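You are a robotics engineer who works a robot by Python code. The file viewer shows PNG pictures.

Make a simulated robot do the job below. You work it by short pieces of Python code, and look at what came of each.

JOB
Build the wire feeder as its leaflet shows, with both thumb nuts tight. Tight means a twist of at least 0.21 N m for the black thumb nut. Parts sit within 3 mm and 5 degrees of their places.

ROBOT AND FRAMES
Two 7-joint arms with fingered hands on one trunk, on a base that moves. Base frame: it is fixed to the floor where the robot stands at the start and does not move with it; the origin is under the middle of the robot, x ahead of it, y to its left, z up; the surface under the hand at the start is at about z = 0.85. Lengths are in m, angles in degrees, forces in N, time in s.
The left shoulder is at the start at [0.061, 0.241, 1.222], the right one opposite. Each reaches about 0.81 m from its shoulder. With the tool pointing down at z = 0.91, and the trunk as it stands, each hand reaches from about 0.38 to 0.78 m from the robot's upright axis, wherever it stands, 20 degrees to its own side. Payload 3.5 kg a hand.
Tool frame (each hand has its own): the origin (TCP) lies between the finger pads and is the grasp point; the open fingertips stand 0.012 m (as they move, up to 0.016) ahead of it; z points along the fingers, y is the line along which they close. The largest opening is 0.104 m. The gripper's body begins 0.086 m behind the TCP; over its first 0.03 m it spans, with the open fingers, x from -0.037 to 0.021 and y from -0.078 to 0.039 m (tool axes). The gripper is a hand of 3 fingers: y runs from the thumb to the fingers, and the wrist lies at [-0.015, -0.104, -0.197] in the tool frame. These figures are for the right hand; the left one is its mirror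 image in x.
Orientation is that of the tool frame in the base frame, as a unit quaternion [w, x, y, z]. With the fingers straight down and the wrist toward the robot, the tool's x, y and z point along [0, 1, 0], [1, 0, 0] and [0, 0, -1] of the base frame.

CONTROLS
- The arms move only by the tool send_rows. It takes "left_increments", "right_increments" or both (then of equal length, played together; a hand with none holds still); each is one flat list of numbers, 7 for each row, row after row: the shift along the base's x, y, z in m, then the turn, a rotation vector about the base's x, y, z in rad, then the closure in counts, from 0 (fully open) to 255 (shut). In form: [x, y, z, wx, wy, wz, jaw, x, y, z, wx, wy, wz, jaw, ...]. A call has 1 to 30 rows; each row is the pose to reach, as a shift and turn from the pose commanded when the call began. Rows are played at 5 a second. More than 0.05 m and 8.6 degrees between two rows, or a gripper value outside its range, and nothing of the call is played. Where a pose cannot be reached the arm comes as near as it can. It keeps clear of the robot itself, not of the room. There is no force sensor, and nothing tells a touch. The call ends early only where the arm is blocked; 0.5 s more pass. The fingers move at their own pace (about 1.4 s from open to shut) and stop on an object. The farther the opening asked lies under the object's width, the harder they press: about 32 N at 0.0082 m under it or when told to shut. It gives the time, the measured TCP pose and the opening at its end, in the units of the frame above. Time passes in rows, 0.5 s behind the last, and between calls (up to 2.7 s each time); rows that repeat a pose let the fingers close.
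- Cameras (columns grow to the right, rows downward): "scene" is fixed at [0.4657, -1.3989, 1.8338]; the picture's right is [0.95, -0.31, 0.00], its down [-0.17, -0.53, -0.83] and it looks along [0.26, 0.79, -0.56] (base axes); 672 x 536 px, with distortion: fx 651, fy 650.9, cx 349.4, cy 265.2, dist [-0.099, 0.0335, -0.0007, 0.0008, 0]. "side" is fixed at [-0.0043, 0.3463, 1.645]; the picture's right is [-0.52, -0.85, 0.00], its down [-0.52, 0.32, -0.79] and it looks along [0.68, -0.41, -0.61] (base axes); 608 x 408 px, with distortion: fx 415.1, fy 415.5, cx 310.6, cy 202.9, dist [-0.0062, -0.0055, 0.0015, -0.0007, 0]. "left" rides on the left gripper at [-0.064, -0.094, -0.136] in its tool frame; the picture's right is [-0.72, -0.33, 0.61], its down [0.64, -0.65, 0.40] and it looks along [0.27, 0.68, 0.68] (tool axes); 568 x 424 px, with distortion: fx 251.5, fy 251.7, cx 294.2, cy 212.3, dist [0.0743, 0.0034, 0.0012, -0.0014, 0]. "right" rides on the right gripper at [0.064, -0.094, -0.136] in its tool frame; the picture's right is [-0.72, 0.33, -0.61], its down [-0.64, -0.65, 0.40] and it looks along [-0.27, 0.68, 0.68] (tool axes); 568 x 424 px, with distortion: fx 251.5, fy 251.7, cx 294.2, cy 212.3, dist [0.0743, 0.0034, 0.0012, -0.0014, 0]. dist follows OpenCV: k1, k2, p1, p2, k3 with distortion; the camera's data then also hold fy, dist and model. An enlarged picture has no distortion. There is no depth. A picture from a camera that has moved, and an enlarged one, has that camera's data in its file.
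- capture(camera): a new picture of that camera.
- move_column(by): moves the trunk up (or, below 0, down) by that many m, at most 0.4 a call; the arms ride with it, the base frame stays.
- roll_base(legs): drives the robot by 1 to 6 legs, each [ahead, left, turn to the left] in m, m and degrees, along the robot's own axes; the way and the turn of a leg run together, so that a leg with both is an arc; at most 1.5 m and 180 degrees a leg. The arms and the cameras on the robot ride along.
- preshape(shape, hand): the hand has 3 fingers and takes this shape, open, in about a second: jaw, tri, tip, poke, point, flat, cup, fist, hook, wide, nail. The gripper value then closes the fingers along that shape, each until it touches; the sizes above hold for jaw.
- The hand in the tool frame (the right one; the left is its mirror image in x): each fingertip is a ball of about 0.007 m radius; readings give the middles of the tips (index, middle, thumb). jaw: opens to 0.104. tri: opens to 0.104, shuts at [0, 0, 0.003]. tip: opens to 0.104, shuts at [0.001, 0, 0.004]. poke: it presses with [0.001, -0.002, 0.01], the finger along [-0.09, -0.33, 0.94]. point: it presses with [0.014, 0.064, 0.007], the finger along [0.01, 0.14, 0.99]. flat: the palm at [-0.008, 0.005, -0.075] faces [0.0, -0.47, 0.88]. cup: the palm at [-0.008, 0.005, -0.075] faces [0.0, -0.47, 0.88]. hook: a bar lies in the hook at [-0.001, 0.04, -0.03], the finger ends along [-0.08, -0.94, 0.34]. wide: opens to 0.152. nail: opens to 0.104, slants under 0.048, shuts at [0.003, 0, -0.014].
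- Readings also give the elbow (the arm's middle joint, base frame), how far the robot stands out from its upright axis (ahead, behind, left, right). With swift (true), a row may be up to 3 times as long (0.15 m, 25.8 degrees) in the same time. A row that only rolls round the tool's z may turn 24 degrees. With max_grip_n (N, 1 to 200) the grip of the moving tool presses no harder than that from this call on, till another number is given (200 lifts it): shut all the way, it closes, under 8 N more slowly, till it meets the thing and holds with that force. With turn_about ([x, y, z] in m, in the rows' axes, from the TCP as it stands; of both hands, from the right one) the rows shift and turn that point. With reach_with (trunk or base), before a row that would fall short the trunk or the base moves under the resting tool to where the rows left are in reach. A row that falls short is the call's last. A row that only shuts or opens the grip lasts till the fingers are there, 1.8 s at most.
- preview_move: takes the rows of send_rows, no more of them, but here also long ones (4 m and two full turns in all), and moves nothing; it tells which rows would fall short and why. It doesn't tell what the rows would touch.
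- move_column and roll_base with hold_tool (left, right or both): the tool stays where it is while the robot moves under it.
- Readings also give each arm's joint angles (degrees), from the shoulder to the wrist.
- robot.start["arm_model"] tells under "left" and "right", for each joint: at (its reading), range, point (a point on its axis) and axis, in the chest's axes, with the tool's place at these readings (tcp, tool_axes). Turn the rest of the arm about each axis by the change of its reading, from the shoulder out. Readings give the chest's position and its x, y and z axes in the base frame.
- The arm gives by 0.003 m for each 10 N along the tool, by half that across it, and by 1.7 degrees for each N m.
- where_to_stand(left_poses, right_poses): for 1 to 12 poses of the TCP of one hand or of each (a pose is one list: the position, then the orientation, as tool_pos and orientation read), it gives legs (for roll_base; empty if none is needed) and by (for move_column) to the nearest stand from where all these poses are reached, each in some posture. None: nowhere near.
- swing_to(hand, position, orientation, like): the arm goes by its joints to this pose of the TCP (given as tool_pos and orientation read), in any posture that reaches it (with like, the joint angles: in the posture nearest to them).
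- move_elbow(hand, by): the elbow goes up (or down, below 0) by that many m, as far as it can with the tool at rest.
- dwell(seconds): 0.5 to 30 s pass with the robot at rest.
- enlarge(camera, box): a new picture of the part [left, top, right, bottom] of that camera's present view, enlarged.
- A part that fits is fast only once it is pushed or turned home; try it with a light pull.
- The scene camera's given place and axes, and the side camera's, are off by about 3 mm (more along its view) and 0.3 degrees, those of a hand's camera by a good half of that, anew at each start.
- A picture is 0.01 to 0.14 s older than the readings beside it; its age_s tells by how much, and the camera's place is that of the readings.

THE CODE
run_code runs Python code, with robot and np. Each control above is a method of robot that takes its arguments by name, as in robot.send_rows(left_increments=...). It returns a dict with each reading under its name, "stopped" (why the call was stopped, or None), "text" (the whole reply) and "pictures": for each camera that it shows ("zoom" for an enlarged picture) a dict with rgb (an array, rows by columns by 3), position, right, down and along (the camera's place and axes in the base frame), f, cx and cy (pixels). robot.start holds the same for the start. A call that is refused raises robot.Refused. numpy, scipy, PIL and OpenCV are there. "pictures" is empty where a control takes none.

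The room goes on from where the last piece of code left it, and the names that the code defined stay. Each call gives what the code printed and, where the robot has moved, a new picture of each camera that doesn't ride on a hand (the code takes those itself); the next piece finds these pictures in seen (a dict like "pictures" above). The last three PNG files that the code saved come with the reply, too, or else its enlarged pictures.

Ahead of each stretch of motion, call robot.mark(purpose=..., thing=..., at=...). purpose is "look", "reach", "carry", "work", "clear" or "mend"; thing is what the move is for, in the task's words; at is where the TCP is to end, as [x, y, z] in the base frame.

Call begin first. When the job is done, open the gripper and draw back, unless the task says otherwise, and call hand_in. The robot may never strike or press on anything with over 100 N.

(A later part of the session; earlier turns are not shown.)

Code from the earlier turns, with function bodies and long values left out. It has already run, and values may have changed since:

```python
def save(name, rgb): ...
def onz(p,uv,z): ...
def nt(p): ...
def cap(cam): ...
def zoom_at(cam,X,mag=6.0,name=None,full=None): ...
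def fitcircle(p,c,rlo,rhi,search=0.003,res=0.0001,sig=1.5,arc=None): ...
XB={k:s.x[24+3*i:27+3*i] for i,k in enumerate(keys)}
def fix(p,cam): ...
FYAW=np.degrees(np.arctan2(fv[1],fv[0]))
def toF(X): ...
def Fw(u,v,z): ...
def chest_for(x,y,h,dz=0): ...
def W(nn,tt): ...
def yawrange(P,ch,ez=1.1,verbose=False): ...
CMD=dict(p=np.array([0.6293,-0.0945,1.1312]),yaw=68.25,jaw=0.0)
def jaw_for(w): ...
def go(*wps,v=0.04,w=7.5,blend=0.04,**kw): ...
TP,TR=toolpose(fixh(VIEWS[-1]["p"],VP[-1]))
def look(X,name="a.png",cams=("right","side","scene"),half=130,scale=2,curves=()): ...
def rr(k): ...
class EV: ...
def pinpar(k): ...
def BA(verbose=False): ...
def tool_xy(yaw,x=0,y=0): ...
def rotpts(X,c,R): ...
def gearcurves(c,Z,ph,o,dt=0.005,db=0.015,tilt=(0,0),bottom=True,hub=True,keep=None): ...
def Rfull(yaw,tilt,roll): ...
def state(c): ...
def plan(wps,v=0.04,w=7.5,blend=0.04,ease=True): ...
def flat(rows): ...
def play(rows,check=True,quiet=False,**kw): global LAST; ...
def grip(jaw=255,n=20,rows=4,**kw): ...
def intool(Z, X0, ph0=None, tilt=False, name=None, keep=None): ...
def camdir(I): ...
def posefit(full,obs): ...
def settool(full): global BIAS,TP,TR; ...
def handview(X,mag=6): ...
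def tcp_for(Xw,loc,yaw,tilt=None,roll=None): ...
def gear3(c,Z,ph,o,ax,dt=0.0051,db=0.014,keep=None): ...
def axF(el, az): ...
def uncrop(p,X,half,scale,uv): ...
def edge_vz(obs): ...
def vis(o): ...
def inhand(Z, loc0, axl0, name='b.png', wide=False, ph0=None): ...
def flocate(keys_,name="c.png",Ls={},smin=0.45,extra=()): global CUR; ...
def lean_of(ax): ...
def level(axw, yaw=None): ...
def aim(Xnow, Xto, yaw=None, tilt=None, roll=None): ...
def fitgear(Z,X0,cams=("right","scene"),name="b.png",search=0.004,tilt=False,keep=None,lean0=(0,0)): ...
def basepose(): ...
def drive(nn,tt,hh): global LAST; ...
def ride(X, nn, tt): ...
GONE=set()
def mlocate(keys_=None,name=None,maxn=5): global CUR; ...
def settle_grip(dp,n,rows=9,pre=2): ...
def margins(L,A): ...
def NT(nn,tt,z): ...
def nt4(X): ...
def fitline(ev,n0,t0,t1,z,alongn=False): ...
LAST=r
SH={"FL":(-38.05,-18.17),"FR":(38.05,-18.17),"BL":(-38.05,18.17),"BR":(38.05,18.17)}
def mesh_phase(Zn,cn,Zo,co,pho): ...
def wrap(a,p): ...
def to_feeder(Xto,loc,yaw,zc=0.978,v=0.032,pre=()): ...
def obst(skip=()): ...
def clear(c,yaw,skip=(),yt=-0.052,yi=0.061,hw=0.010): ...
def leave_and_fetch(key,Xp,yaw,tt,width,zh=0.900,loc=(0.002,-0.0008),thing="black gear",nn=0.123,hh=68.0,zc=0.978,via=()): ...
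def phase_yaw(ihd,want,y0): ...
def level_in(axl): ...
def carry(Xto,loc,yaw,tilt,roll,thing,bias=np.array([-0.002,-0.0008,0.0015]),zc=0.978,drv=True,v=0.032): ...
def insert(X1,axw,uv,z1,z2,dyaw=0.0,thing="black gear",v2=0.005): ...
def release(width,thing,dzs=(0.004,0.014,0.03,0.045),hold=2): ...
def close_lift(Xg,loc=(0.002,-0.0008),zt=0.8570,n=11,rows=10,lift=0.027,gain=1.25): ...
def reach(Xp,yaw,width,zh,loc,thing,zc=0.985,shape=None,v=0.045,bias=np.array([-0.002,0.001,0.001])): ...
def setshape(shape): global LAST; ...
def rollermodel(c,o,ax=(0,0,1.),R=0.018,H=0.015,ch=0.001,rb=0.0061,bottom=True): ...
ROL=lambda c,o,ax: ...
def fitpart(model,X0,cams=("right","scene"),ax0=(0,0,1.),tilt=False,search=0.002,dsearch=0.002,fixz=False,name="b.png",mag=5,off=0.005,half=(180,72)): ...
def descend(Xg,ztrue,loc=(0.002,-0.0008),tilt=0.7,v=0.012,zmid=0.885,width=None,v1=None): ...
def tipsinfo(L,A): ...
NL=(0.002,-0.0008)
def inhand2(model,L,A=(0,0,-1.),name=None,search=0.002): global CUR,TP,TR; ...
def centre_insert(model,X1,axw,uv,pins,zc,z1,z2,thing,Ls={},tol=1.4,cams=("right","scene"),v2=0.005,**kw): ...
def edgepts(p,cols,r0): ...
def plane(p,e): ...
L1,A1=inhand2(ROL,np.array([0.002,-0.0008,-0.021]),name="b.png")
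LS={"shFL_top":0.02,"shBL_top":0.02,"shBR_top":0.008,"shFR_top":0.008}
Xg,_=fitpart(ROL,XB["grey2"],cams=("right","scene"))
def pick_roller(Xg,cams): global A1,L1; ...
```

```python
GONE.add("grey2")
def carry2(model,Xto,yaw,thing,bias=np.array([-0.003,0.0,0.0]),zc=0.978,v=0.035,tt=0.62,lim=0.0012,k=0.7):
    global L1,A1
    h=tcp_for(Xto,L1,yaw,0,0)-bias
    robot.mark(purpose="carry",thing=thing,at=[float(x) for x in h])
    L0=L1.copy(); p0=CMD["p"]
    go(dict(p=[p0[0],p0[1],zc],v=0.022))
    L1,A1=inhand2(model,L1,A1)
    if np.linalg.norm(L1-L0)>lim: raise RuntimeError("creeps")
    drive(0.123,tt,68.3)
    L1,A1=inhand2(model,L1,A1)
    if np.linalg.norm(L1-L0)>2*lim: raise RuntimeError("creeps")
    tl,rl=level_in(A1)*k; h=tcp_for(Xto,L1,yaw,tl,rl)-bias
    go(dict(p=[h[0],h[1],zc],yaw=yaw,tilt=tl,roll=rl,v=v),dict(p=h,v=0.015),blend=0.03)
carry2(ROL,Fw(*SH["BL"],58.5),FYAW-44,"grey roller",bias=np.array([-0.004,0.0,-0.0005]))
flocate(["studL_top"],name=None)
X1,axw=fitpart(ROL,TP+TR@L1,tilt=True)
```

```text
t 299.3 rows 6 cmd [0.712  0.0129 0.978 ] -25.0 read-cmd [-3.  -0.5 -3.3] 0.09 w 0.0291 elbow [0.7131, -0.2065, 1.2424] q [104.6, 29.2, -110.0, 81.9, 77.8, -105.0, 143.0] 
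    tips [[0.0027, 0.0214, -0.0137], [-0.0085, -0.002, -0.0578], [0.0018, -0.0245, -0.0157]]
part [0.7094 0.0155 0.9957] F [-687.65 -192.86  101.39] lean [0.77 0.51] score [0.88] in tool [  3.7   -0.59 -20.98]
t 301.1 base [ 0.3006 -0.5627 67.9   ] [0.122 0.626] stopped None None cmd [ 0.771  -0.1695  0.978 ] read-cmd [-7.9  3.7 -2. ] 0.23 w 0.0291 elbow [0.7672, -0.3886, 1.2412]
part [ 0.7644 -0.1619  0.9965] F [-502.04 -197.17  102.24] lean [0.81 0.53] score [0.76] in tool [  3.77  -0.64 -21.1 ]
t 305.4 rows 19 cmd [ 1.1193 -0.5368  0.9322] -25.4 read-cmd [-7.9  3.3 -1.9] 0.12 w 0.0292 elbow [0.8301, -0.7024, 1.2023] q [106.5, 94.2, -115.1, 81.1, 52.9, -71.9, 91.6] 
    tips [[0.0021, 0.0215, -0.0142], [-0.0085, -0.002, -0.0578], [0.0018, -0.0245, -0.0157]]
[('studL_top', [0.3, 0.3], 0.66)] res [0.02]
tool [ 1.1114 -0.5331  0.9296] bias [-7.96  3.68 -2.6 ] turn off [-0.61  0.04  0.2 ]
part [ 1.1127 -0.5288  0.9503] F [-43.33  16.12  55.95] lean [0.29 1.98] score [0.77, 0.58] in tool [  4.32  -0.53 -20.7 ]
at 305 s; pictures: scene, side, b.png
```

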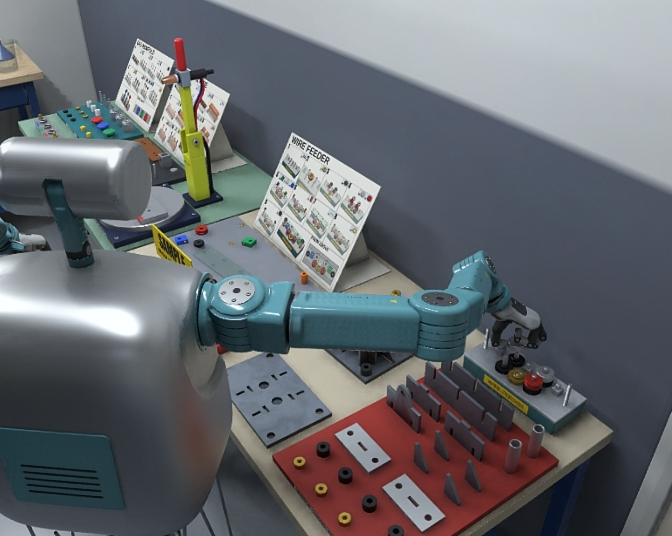

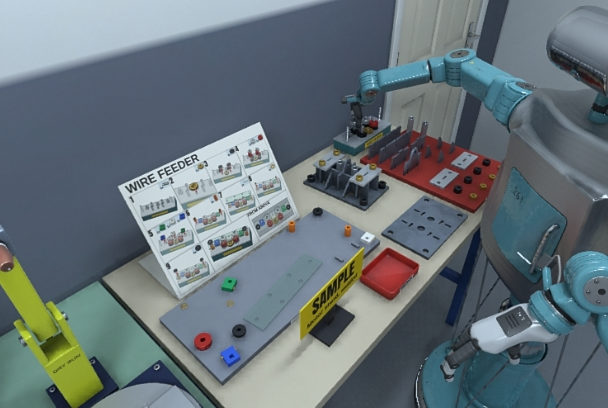

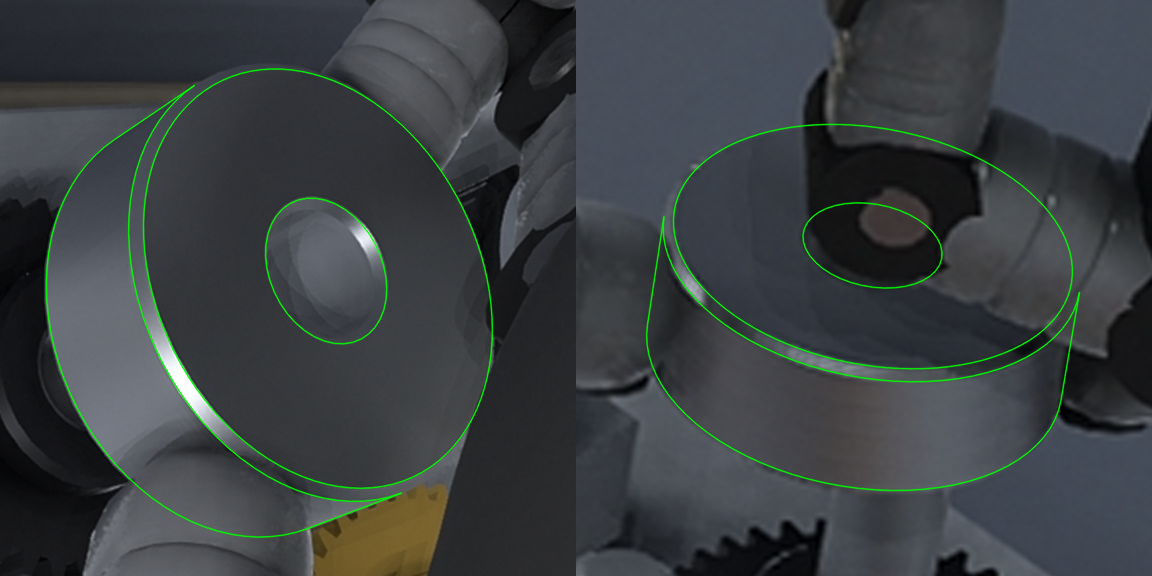

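```python
X1,axw=centre_insert(ROL,X1,axw,SH["BL"],["studL_top"],55.3,54.3,35.5,"grey roller",Ls=LS)
```

```text
t 306.3 rows 2 cmd [ 1.1231 -0.5404  0.9314] -25.4 read-cmd [-9.5  6.1 -2.4] 0.02 w 0.0292 elbow [0.8275, -0.7078, 1.1964] q [106.5, 95.7, -114.8, 81.4, 52.8, -69.7, 91.8] 
    tips [[0.0021, 0.0215, -0.0142], [-0.0085, -0.002, -0.0578], [0.0018, -0.0245, -0.0157]]
[('studL_top', [0.2, -0.0], 0.66)] res [0.01]
tool [ 1.1148 -0.5368  0.9288] bias [-8.27  3.57 -2.6 ] turn off [-0.47 -0.33  0.21]
part [ 1.1158 -0.5332  0.9498] F [-38.15  17.69  55.54] lean [-0.33 -0.1 ] score [0.79, 0.57] in tool [  4.41  -0.61 -20.92]
t 307.7 rows 6 cmd [ 1.1234 -0.5404  0.9114] -25.4 read-cmd [-6.9  4.7 -1.9] 0.03 w 0.0292 elbow [0.8325, -0.7026, 1.1988] q [104.1, 93.8, -117.1, 79.1, 54.2, -66.1, 93.6] 
    tips [[0.0021, 0.0215, -0.0142], [-0.0085, -0.002, -0.0578], [0.0018, -0.0245, -0.0157]]
at 308 s; pictures: scene, side, b.png, a.png
```

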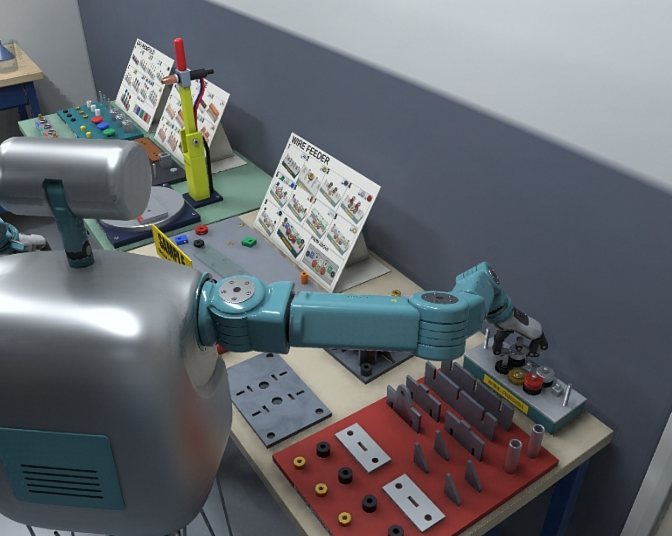

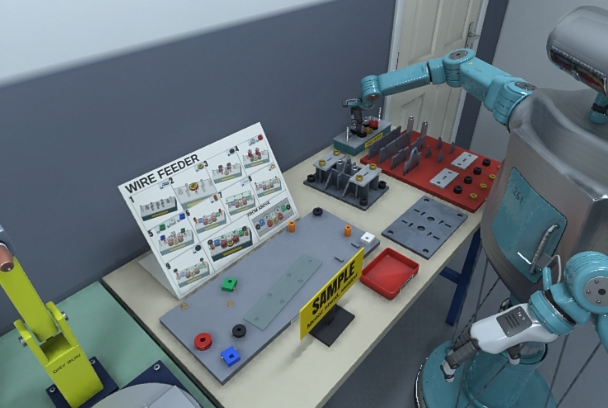

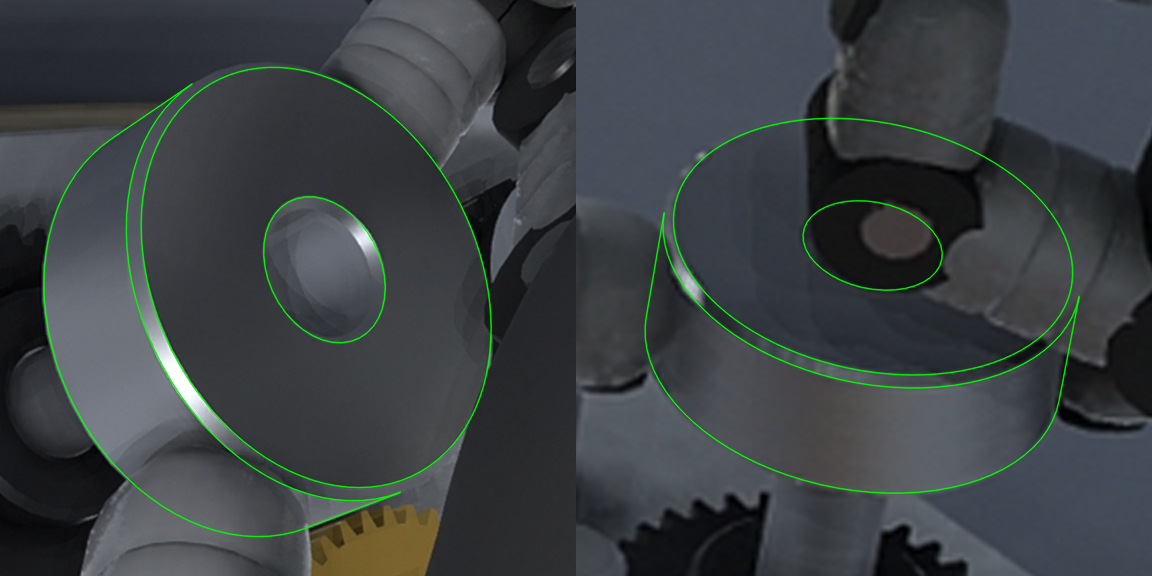

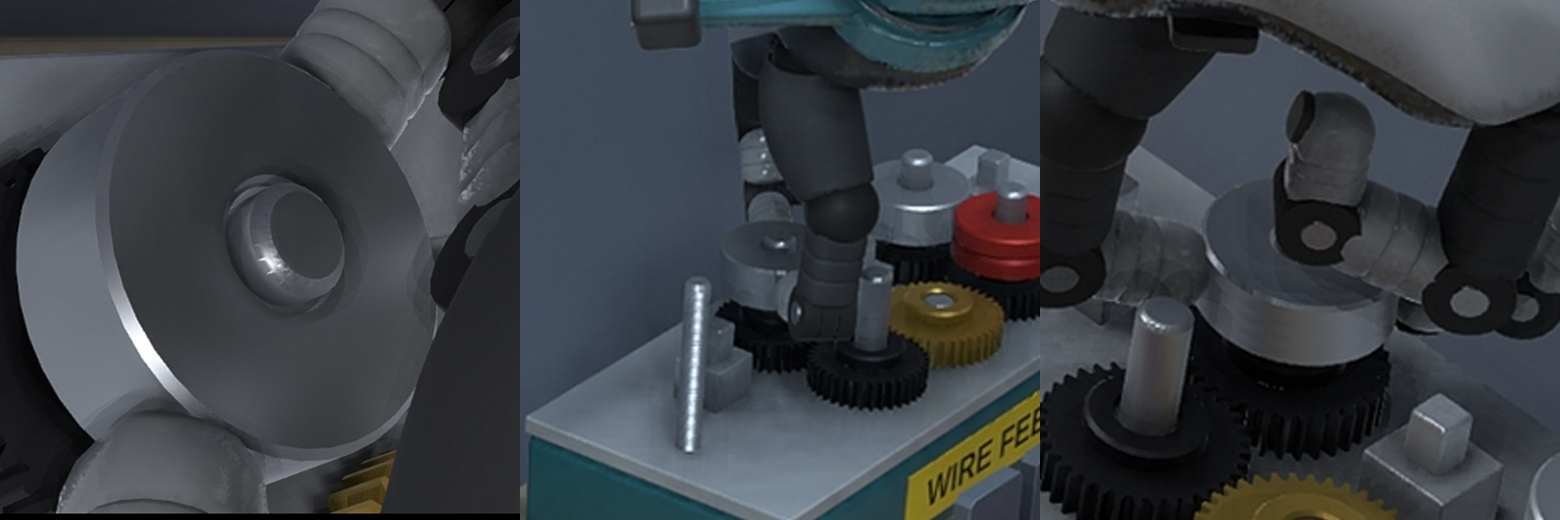

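```python
release(0.043,"grey roller")
flocate(["studL_top"],name=None)
X,_=fitpart(ROL,Fw(*SH["BL"],29),tilt=True,search=0.0008,name="a.png")
assert abs(toF(X)[2]-29)<1
_drive=drive
def drive(nn,tt,hh):
    _drive(nn,tt,hh); CMD["p"]=np.array(LAST["right_tool_pos"],float)
def leave_and_fetch(key,Xp,yaw,tt,width,zh=0.900,loc=(0.0012,-0.0008),thing="black gear",nn=0.123,hh=68.0,zc=0.978,via=()):
    h=np.r_[Xp[:2],0]-tool_xy(yaw,*loc); h[2]=zc
    robot.mark(purpose="reach",thing=thing,at=[float(h[0]),float(h[1]),zh])
    r0=ride(h,nn,tt); p0=CMD["p"]
    go(dict(p=[p0[0],p0[1],zc],v=0.025),*via,dict(p=r0,yaw=yaw,jaw=jaw_for(width),tilt=0.0,roll=0.0,v=0.045),blend=0.025)
    drive(nn,tt,hh)
    go(dict(p=[h[0],h[1],zh],yaw=yaw,v=0.03))
NL=(0.0012,-0.0008)
CMD["p"]=TP.copy()
leave_and_fetch("red2",XB["red2"],-25,0.20,0.047,thing="red roller")
mlocate()
Xg,_=fitpart(ROL,XB["red2"],cams=("right","scene"))
```

```text
t 310.3 rows 6 cmd [ 1.1234 -0.5404  0.9564] -25.4 read-cmd [-8.5  5.1 -1.8] 0.03 w 0.0435 elbow [0.8278, -0.7129, 1.2016] q [107.0, 96.5, -109.9, 81.9, 53.2, -74.2, 87.9] 
    tips [[0.0011, 0.0281, -0.0137], [-0.0092, -0.0041, -0.047], [0.0012, -0.0288, -0.0152]]
[('studL_top', [-0.9, 0.2], 0.76)] res [0.03]
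tool [ 1.1149 -0.5364  0.9552] bias [-8.49  4.01 -1.17] turn off [-0.58 -0.08  0.13]
part [ 1.1163 -0.5331  0.9233] F [-38.15  18.22  29.04] lean [ 0.01 -0.5 ] score [0.74, 0.8] in tool [ 2.79  0.02 31.94]
t 314.0 rows 16 cmd [ 0.6807 -0.1409  0.978 ] -25.0 read-cmd [ 1.4 -0.3 -0.6] 0.09 w 0.0462 elbow [0.7102, -0.3427, 1.2566] q [107.1, 15.5, -114.7, 77.7, 87.4, -104.0, 150.9] 
    tips [[0.0006, 0.0297, -0.0146], [-0.0092, -0.0041, -0.047], [0.0015, -0.0311, -0.015]]
t 317.0 base [ 0.1885 -0.138  68.1   ] [0.14  0.187] stopped None None cmd [0.5669 0.2857 0.978 ] read-cmd [-2.4 -6.4 -2.6] 0.05 w 0.0462 elbow [0.5958, 0.0796, 1.2544]
t 318.2 rows 4 cmd [0.5561 0.2672 0.9   ] -25.0 read-cmd [0.7 0.3 2.4] 0.25 w 0.0462 elbow [0.5937, 0.0813, 1.2102] q [98.8, 14.7, -116.6, 77.6, 82.4, -99.0, 155.6] 
    tips [[0.0006, 0.0297, -0.0146], [-0.0092, -0.0041, -0.047], [0.0015, -0.0311, -0.015]]
[('red2', [0.9, -1.9], 0.78), ('wash2', [0.6, -1.4], 0.96)] res [0.18 0.12]
tool [0.5562 0.2685 0.9009] bias [0.12 1.31 0.87] turn off [-0.3  -0.19  0.35]
part [0.5559 0.2687 0.8804] F [-976.56 -257.83  -13.93] lean [0. 0.] score [0.75, 0.99] in tool [ 0.04 -0.5  20.49]
at 318 s; pictures: scene, side, a.png, b.png
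```

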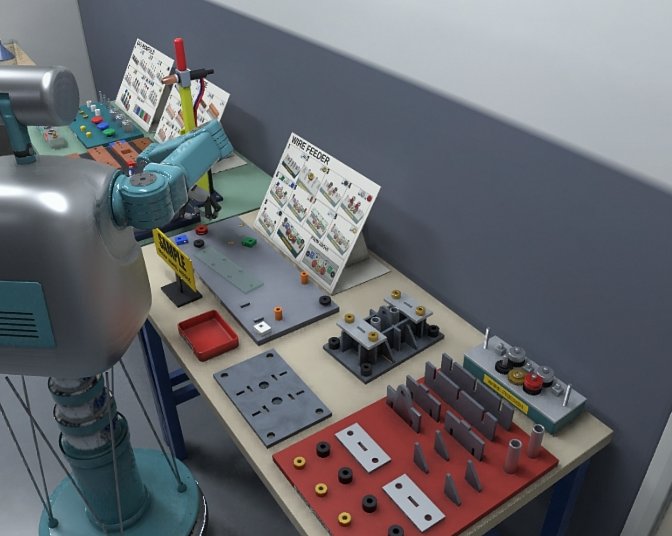

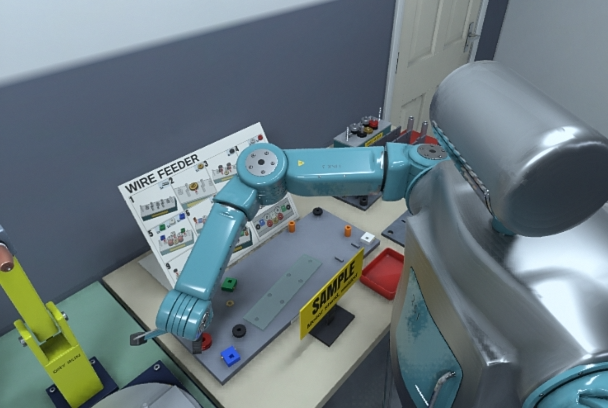

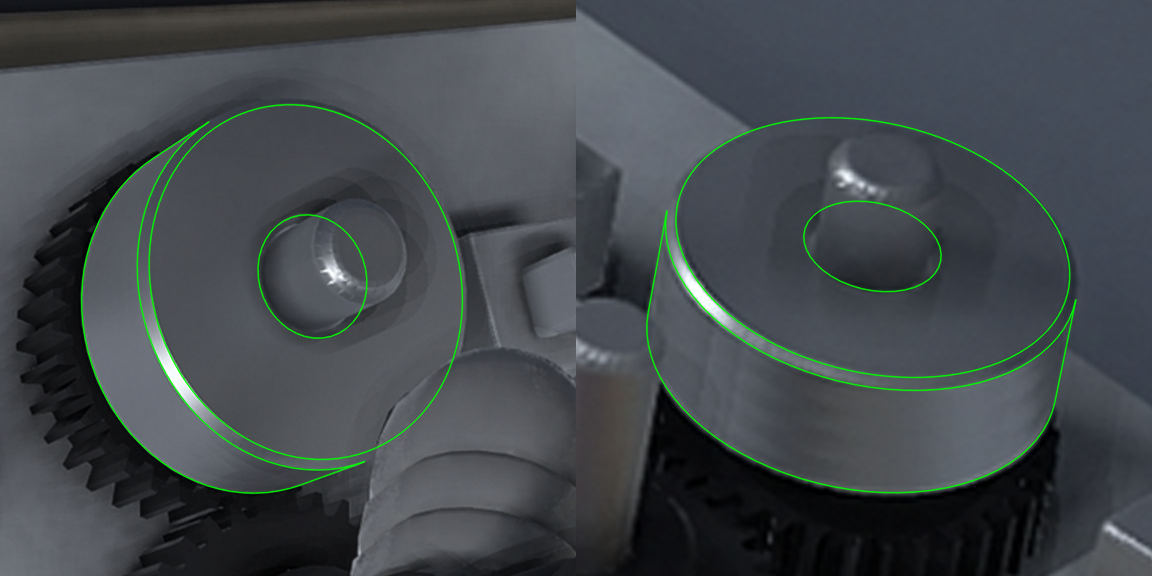

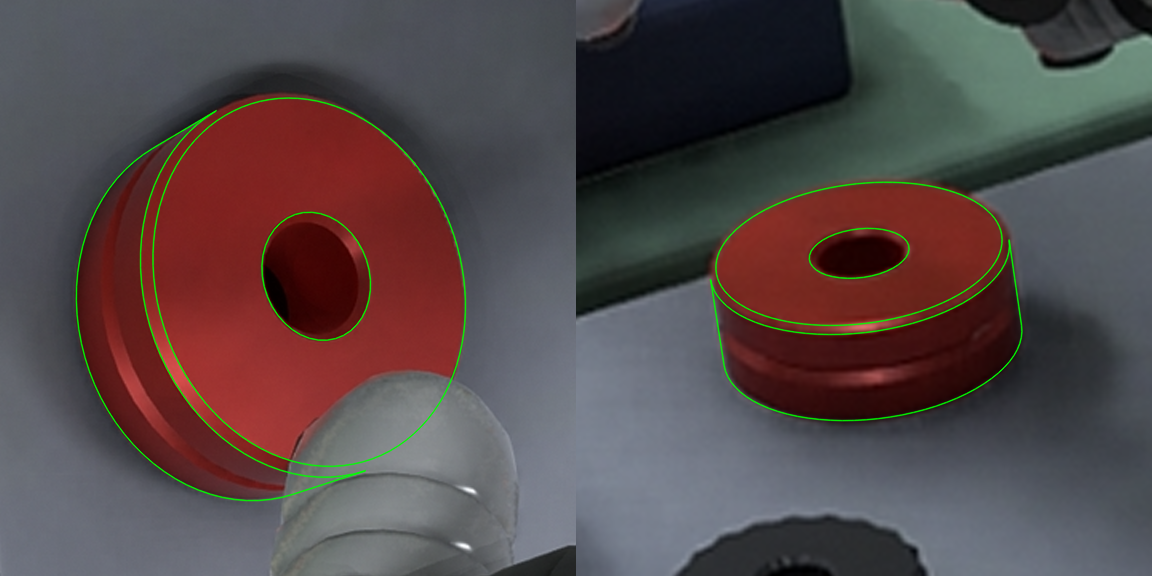

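```python
pick_roller(Xg,("right","scene"))
```

```text
t 319.5 rows 5 cmd [0.556  0.2659 0.8596] -25.0 read-cmd [-0.2 -0.2  1.2] 0.25 w 0.0462 elbow [0.5865, 0.0867, 1.19] q [95.2, 13.3, -119.1, 75.0, 81.1, -94.6, 156.5] 
    tips [[0.0006, 0.0297, -0.0146], [-0.0092, -0.0041, -0.047], [0.0015, -0.0311, -0.015]]
[('wash2', [-0.5, -0.9], 0.97)] res [0.03]
tool [0.555  0.2658 0.8599] bias [-0.97 -0.14  0.3 ] turn off [-0.51 -0.21  0.38]
part [0.5561 0.2684 0.8805] F [-976.28 -257.65  -13.8 ] lean [0. 0.] score [0.78, 0.55] in tool [  2.76  -0.19 -20.58]
dp [ 1.2184  1.1583 -1.9331]
t 322.1 rows 11 cmd [0.5572 0.2671 0.8577] -25.0 read-cmd [-1.5  1.   2.4] 0.25 w 0.0302 elbow [0.5841, 0.0872, 1.1892] q [94.9, 12.9, -119.1, 74.1, 81.0, -94.5, 156.0] 
    tips [[0.0015, 0.0203, -0.0137], [-0.0096, -0.0028, -0.0573], [0.0021, -0.0243, -0.0153]]
t 323.8 rows 6 cmd [0.5572 0.2671 0.8847] -25.0 read-cmd [-1.2 -0.3  0.6] 0.35 w 0.0299 elbow [0.5923, 0.0828, 1.2064] q [97.7, 14.5, -117.5, 77.1, 82.1, -97.1, 156.0] 
    tips [[0.0028, 0.0218, -0.0138], [-0.0094, -0.0023, -0.0583], [0.0021, -0.0243, -0.0153]]
part [0.5565 0.2682 0.9072] F [-975.92 -257.37   12.85] lean [ 1.05 -1.03] score [0.77] in tool [  0.77  -0.75 -21.23]
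   tips under top mm [  7.1 -37.2   6.4] radial [22.8  9.9 23.5]
at 324 s; pictures: scene, side, a.png, b.png
```

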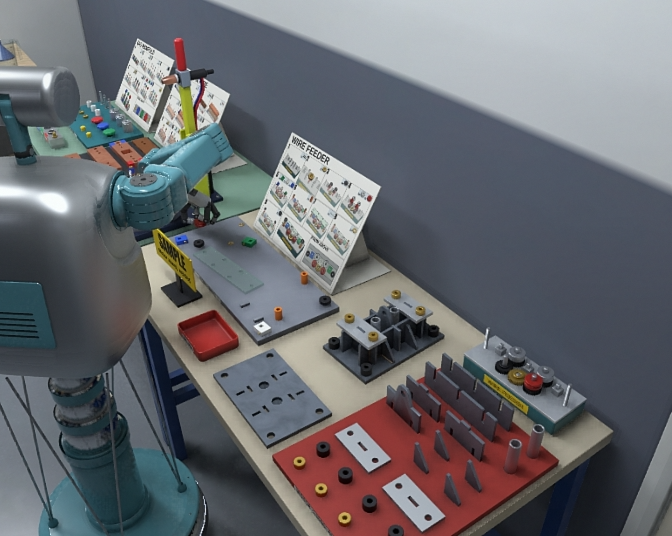

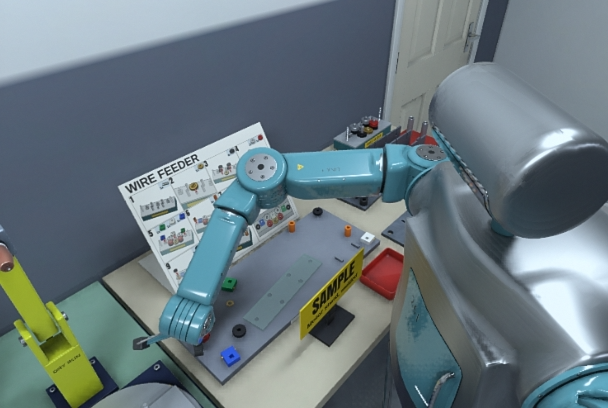

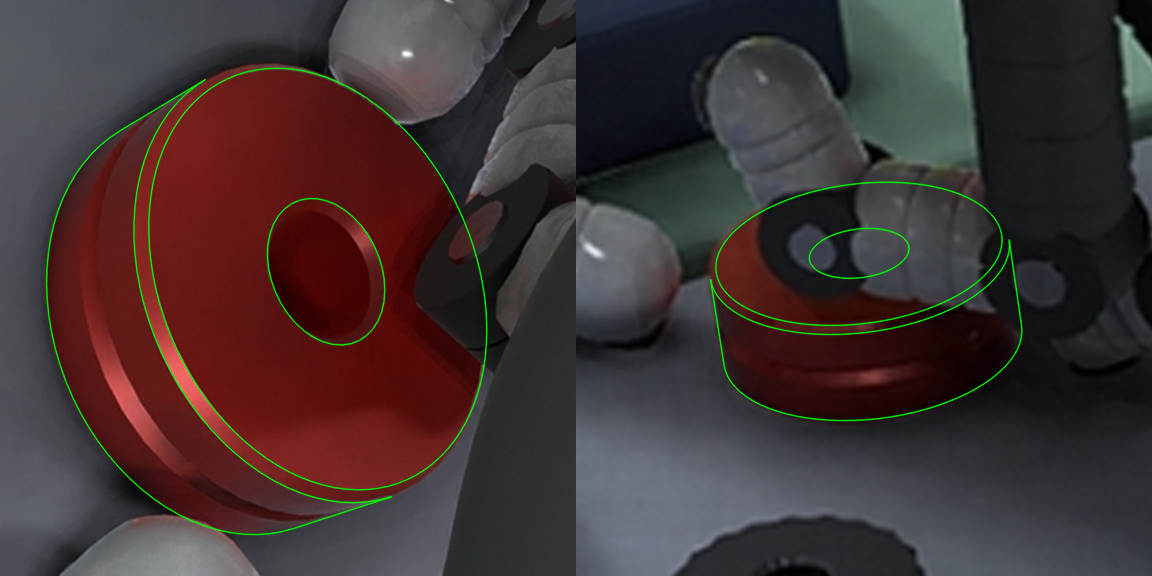

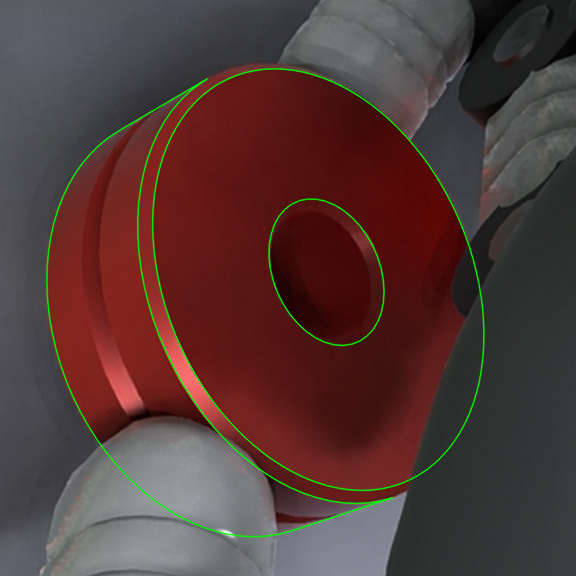

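```python
GONE.add("red2"); NL=(0.0018,-0.0008)
carry2(ROL,Fw(*SH["FL"],58.5),FYAW-73,"red roller",bias=np.array([-0.0003,0.0,-0.0005]))
LS={"shFL_top":0.008,"shBL_top":0.008,"shBR_top":0.008,"shFR_top":0.008}
flocate(["studL_top","shBL_top","shBR_top"],Ls=LS)
X1,axw=fitpart(ROL,TP+TR@L1,tilt=True)
```

```text
t 325.4 rows 6 cmd [0.5572 0.2671 0.978 ] -25.0 read-cmd [-1.1  0.5  2.3] 0.35 w 0.0299 elbow [0.6019, 0.0707, 1.2564] q [107.7, 17.5, -113.1, 82.6, 87.7, -105.3, 153.9] 
    tips [[0.0028, 0.0218, -0.0138], [-0.0094, -0.0023, -0.0583], [0.0021, -0.0243, -0.0153]]
part [0.5567 0.2688 1.0012] F [-976.42 -257.04  106.94] lean [ 0.83 -1.02] score [0.85] in tool [  0.68  -0.64 -21.05]
t 328.6 base [ 0.301  -0.5646 67.7   ] [0.122 0.628] stopped None None cmd [ 0.6726 -0.1625  0.978 ] read-cmd [-1.6  5.3  2.1] 0.33 w 0.0 elbow [0.7146, -0.3536, 1.258]
part [ 0.6735 -0.1541  1.0009] F [-538.34 -280.86  106.59] lean [ 1.68 -0.88] score [0.29] in tool [  4.07   0.69 -19.7 ]
Traceback (most recent call last):
  File "code148", line 2, in <module>
    carry2(ROL,Fw(*SH["FL"],58.5),FYAW-73,"red roller",bias=np.array([-0.0003,0.0,-0.0005]))
    ~~~~~~^^^^^^^^^^^^^^^^^^^^^^^^^^^^^^^^^^^^^^^^^^^^^^^^^^^^^^^^^^^^^^^^^^^^^^^^^^^^^^^^^^
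  File "code144", line 12, in carry2
    if np.linalg.norm(L1-L0)>2*lim: raise RuntimeError("creeps")
                                    ^^^^^^^^^^^^^^^^^^^^^^^^^^^^
RuntimeError: creeps
at 329 s; pictures: scene, side, 1587_zoom.png, 1591_zoom.png
```

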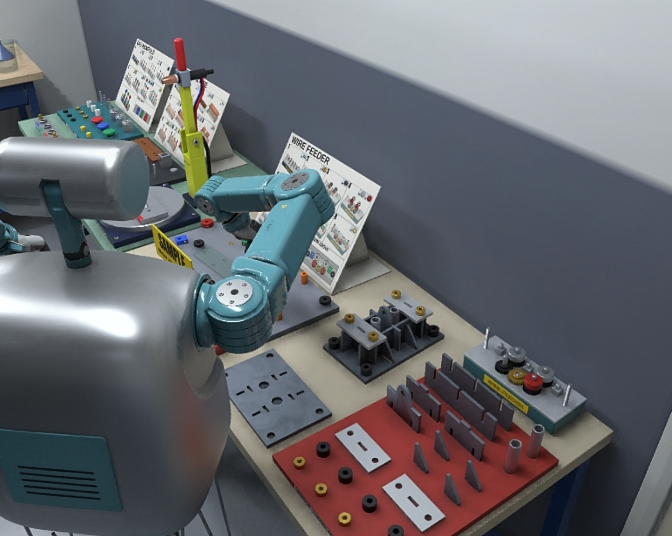

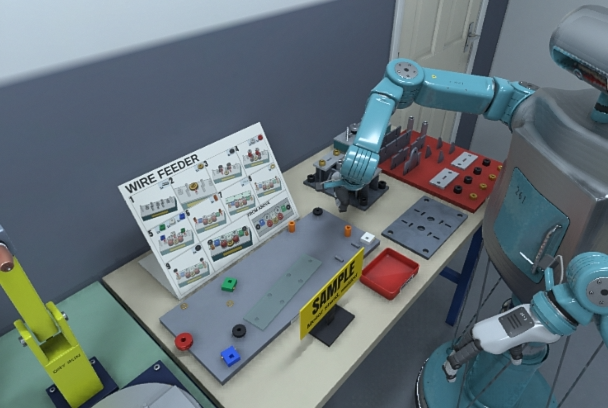

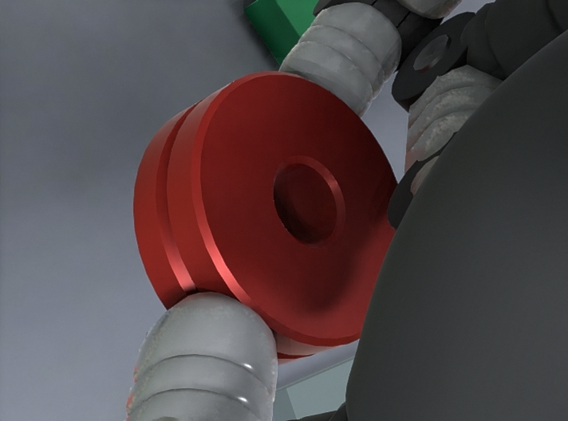

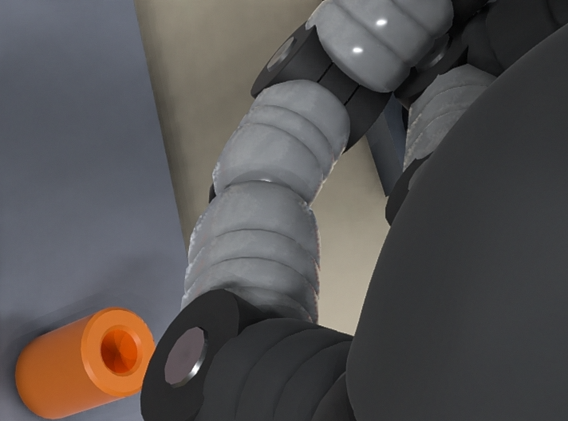

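```python
ps=fix(cap("side"),"side")
X0=onz(ps,(183,339),0.8801); print(X0,nt(X0[:2]))
Xg,ax=fitpart(ROL,X0,cams=("side","scene"),tilt=True,search=0.004,dsearch=0.012,half=(110,110))
print(nt(Xg[:2]))
for k in ("nut2","wash1","wash2"):
    z=fix(zoom_at("side",XB[k]),"side"); c,r_,s_=fitcircle(z,XB[k],*rr(k),search=0.003); print(k,((c-XB[k])*1000).round(1),round(s_,2))
z=fix(zoom_at("side",np.array([0.58,0.24,0.87]),mag=3.5),"side"); save("a.png",z["rgb"])
print(LAST["text"])
```

```text
[0.5786 0.3035 0.8801] [ 0.642 -0.12 ]
part [0.5772 0.3033 0.88  ] F [-1002.57  -226.6    -14.29] lean [-0.51 -0.63] score [0.95, 1.1] in tool [ 378.36 -279.7   100.12]
[ 0.641 -0.121]
nut2 [-0.2 -0.   0. ] 0.58
wash1 [-0.2  0.1  0. ] 0.76
wash2 [ 0. -0.  0.] 0.78
t: 328.6
left_tool_pos: [0.17, -0.0906, 1.0241]
left_orientation: [0.0, 0.193, 0.981, -0.001]
left_width: 0.1039
left_shape: jaw
left_fingertips: [[-0.0057, 0.0579, 0.0039], [0.0109, 0.0594, 0.0034], [0.0005, -0.0591, 0.0025]]
left_joint angles: [23.7, 48.6, 1.7, 144.2, 48.9, -108.3, 39.0]
left_elbow: [-0.0783, -0.2526, 1.0325]
right_tool_pos: [0.671, -0.1572, 0.9801]
right_orientation: [-0.002, 0.844, 0.537, -0.005]
right_width: 0.0
right_shape: nail
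right_fingertips: [[0.0053, 0.0033, -0.0142], [-0.0094, -0.0023, -0.0583], [0.0016, -0.0071, -0.0149]]
right_joint angles: [107.7, 17.5, -113.1, 82.7, 87.7, -105.3, 154.0]
right_elbow: [0.7146, -0.3536, 1.258]
trunk travel left (down, up): [-0.309, 0.445]
robot x, y, heading: [0.301, -0.5646, 67.7]
stands out: [0.607, 0.24, 0.544, 0.38]
chest position: [0.3158, -0.524, 1.2142]
chest axes: [[0.3762, 0.9187, -0.1199], [-0.9254, 0.379, 0.0], [0.0455, 0.111, 0.9928]]
at 329 s; pictures: b.png, a.png
```

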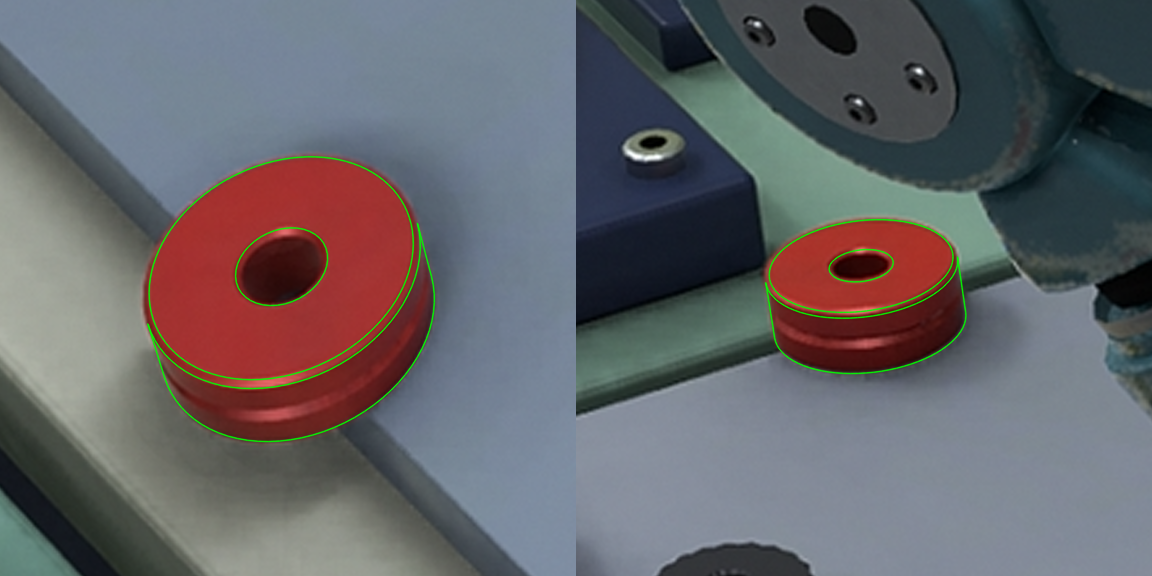

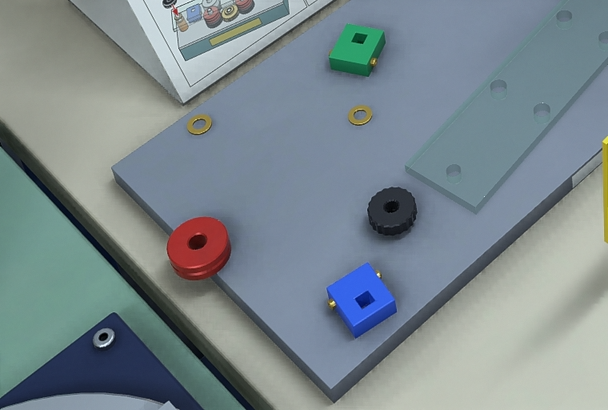

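```python
XB["red2"]=np.r_[Xg[:2],0.8801]; GONE.discard("red2")
h=np.r_[Xg[:2],0]-tool_xy(17,*NL); h[2]=0.94
robot.mark(purpose="mend",thing="red roller",at=[float(h[0]),float(h[1]),0.9])
go(dict(p=ride(h,0.121,0.20),yaw=17,jaw=jaw_for(0.047),tilt=0.0,roll=0.0,v=0.03))
drive(0.121,0.20,68.0)
go(dict(p=[h[0],h[1],0.900],yaw=17,v=0.02))
mlocate()
Xg,_=fitpart(ROL,XB["red2"],cams=("right","scene"))
_=look(Xg)
```

```text
t 330.7 rows 8 cmd [ 0.7052 -0.1071  0.94  ] 17.0 read-cmd [0.9 1.1 1.5] 0.31 w 0.0462 elbow [0.7427, -0.3686, 1.2482] q [106.7, 23.4, -119.3, 88.1, 65.8, -82.0, 120.5] 
    tips [[0.0003, 0.0296, -0.0137], [-0.0082, -0.0041, -0.0468], [0.0012, -0.031, -0.0153]]
t 333.6 base [ 0.1631 -0.1559 67.8   ] [0.11  0.197] stopped None None cmd [0.5664 0.3024 0.94  ] read-cmd [2.7 5.9 0.8] 0.63 w 0.0476 elbow [0.6105, 0.0428, 1.2506]
t 334.8 rows 4 cmd [0.5785 0.3018 0.9   ] 17.0 read-cmd [ 1.4  0.2 -2.8] 0.73 w 0.0476 elbow [0.6125, 0.0449, 1.2252] q [101.8, 23.9, -120.7, 86.9, 61.5, -79.2, 122.6] 
    tips [[0.0003, 0.0296, -0.0137], [-0.0082, -0.0041, -0.0468], [0.0012, -0.031, -0.0153]]
[('red2', [1.0, -0.3], 0.71)] res [0.03]
tool [0.5779 0.3025 0.8976] bias [-0.65  0.74 -2.35] turn off [-0.07 -0.5   0.73]
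part [0.5769 0.3033 0.8803] F [-1002.72  -226.83   -13.96] lean [0. 0.] score [0.7, 1.01] in tool [ 1.12 -0.76 17.3 ]
at 335 s; pictures: scene, side, b.png, a.png
```

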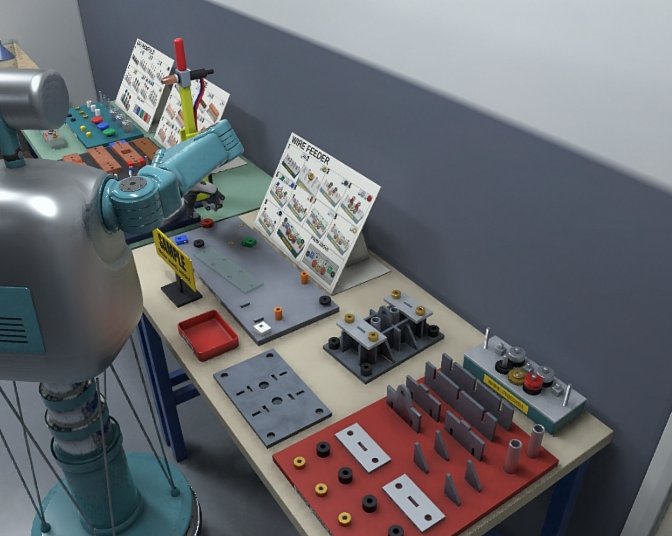

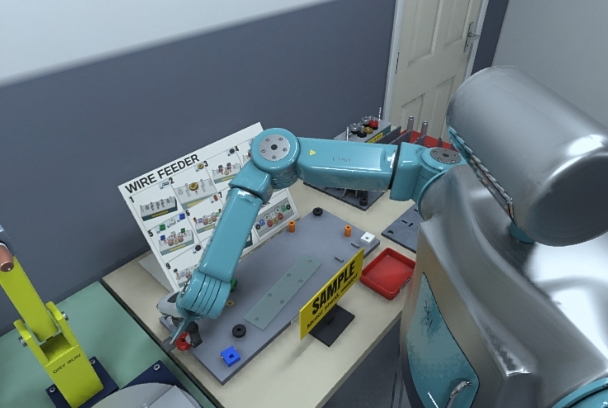

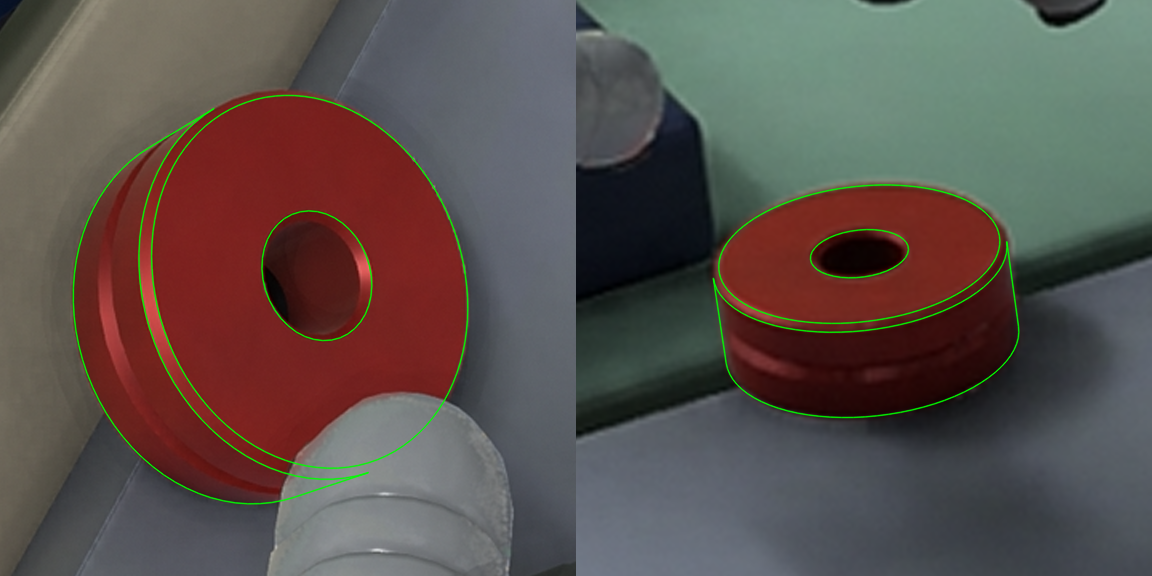

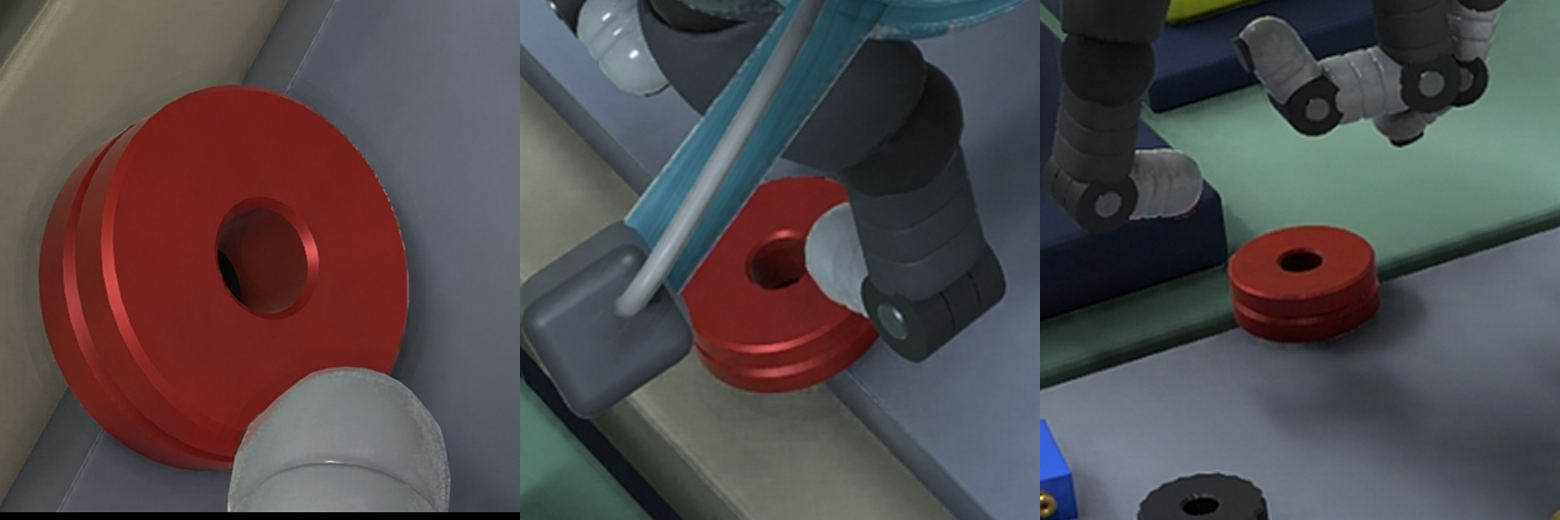

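```python
NL=(0.0023,-0.0008)
descend(Xg,0.8612,loc=NL,tilt=0.7,v=0.01)
mlocate()
Xg2,_=fitpart(ROL,Xg,cams=("right","scene"),search=0.003)
```

```text
t 336.4 rows 6 cmd [0.579  0.3006 0.8636] 17.0 read-cmd [ 1.2  1.5 -0.3] 0.73 w 0.0476 elbow [0.6077, 0.0485, 1.2036] q [97.6, 22.5, -122.1, 82.9, 59.7, -75.8, 123.3] 
    tips [[0.0003, 0.0296, -0.0137], [-0.0082, -0.0041, -0.0468], [0.0012, -0.031, -0.0153]]
no landmarks []
tool [0.5799 0.3011 0.8635] bias [ 0.85  0.45 -0.02] turn off [-0.28 -0.59  0.82]
part [0.5773 0.302  0.8812] F [-1001.37  -226.94   -13.14] lean [0. 0.] score [0.75, 0.81] in tool [  1.56  -2.27 -17.63]
at 336 s; pictures: scene, side, b.png
```

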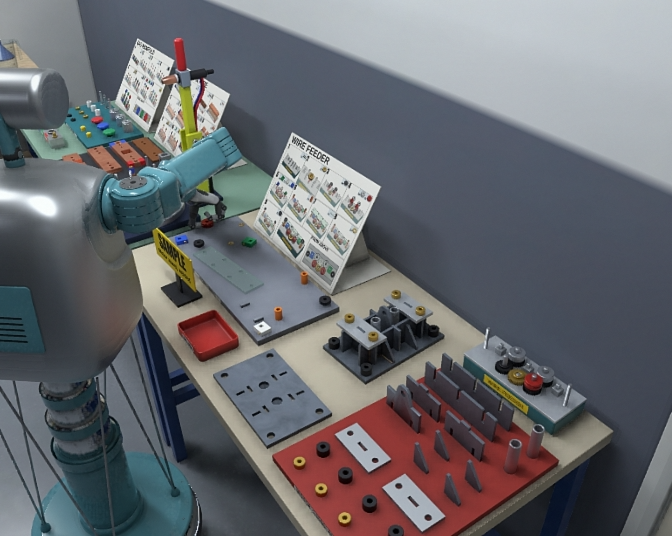

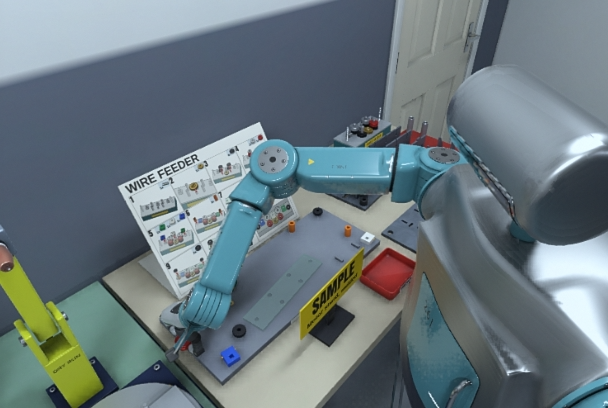

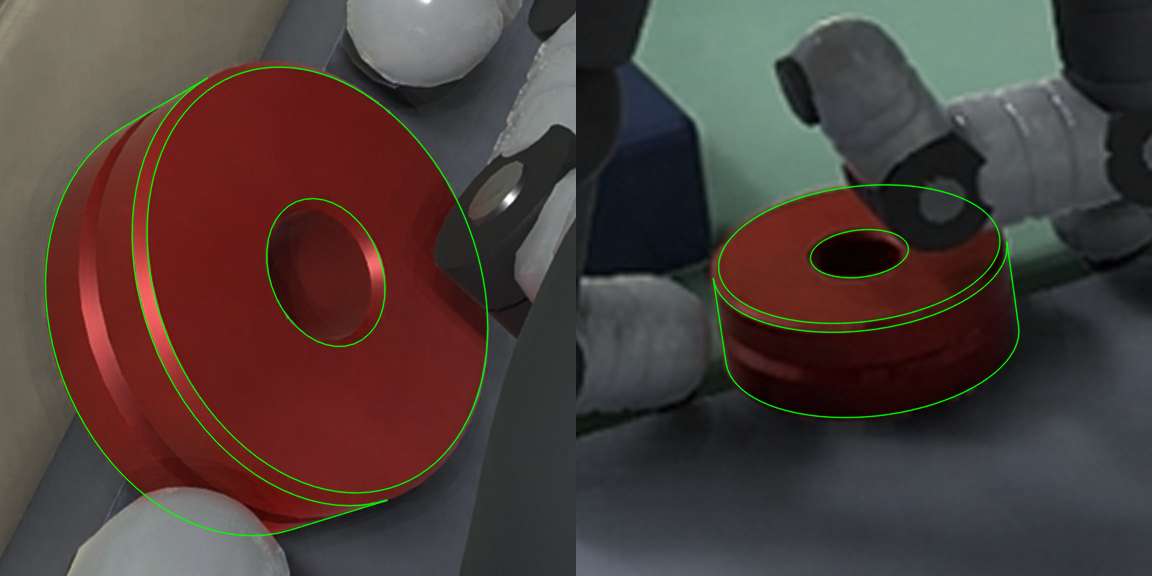

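```python
close_lift(Xg2,loc=NL,zt=0.8592,n=9,rows=10,gain=1.0,lift=0)
La,Aa=inhand2(ROL,np.array([0.002,-0.0008,-0.021]))
go(dict(p=[CMD["p"][0],CMD["p"][1],0.885],v=0.007),dict(p=[CMD["p"][0],CMD["p"][1],0.915],v=0.012))
L1,A1=inhand2(ROL,La,name="b.png"); tipsinfo(L1,A1)
```

```text
dp [-1.1932 -1.1337 -4.3342]
t 340.2 rows 12 cmd [0.5778 0.2995 0.8592] 17.0 read-cmd [0.6 0.7 0.3] 0.66 w 0.0296 elbow [0.6084, 0.0481, 1.2028] q [97.2, 22.4, -122.1, 83.2, 59.2, -75.8, 124.0] 
    tips [[0.0019, 0.0223, -0.0132], [-0.0081, -0.0021, -0.0568], [0.0028, -0.0241, -0.0152]]
part [0.5761 0.3019 0.8807] F [-1001.64  -228.11   -13.63] lean [0.34 0.02] score [0.77] in tool [  2.89  -1.12 -21.45]
t 342.1 rows 8 cmd [0.5778 0.2995 0.915 ] 17.0 read-cmd [ 2.   0.9 -0.7] 0.66 w 0.0296 elbow [0.612, 0.0432, 1.2319] q [104.2, 24.9, -120.3, 88.5, 63.6, -80.0, 121.5] 
    tips [[0.0026, 0.021, -0.014], [-0.0074, -0.0014, -0.0589], [0.0028, -0.0241, -0.0152]]
part [0.5773 0.3023 0.9354] F [-1001.67  -226.8     41.09] lean [-0.03  0.37] score [0.83] in tool [  3.    -1.04 -20.87]
   tips under top mm [  6.9 -38.    5.6] radial [22.  10.5 23.1]
at 342 s; pictures: scene, side, b.png
```

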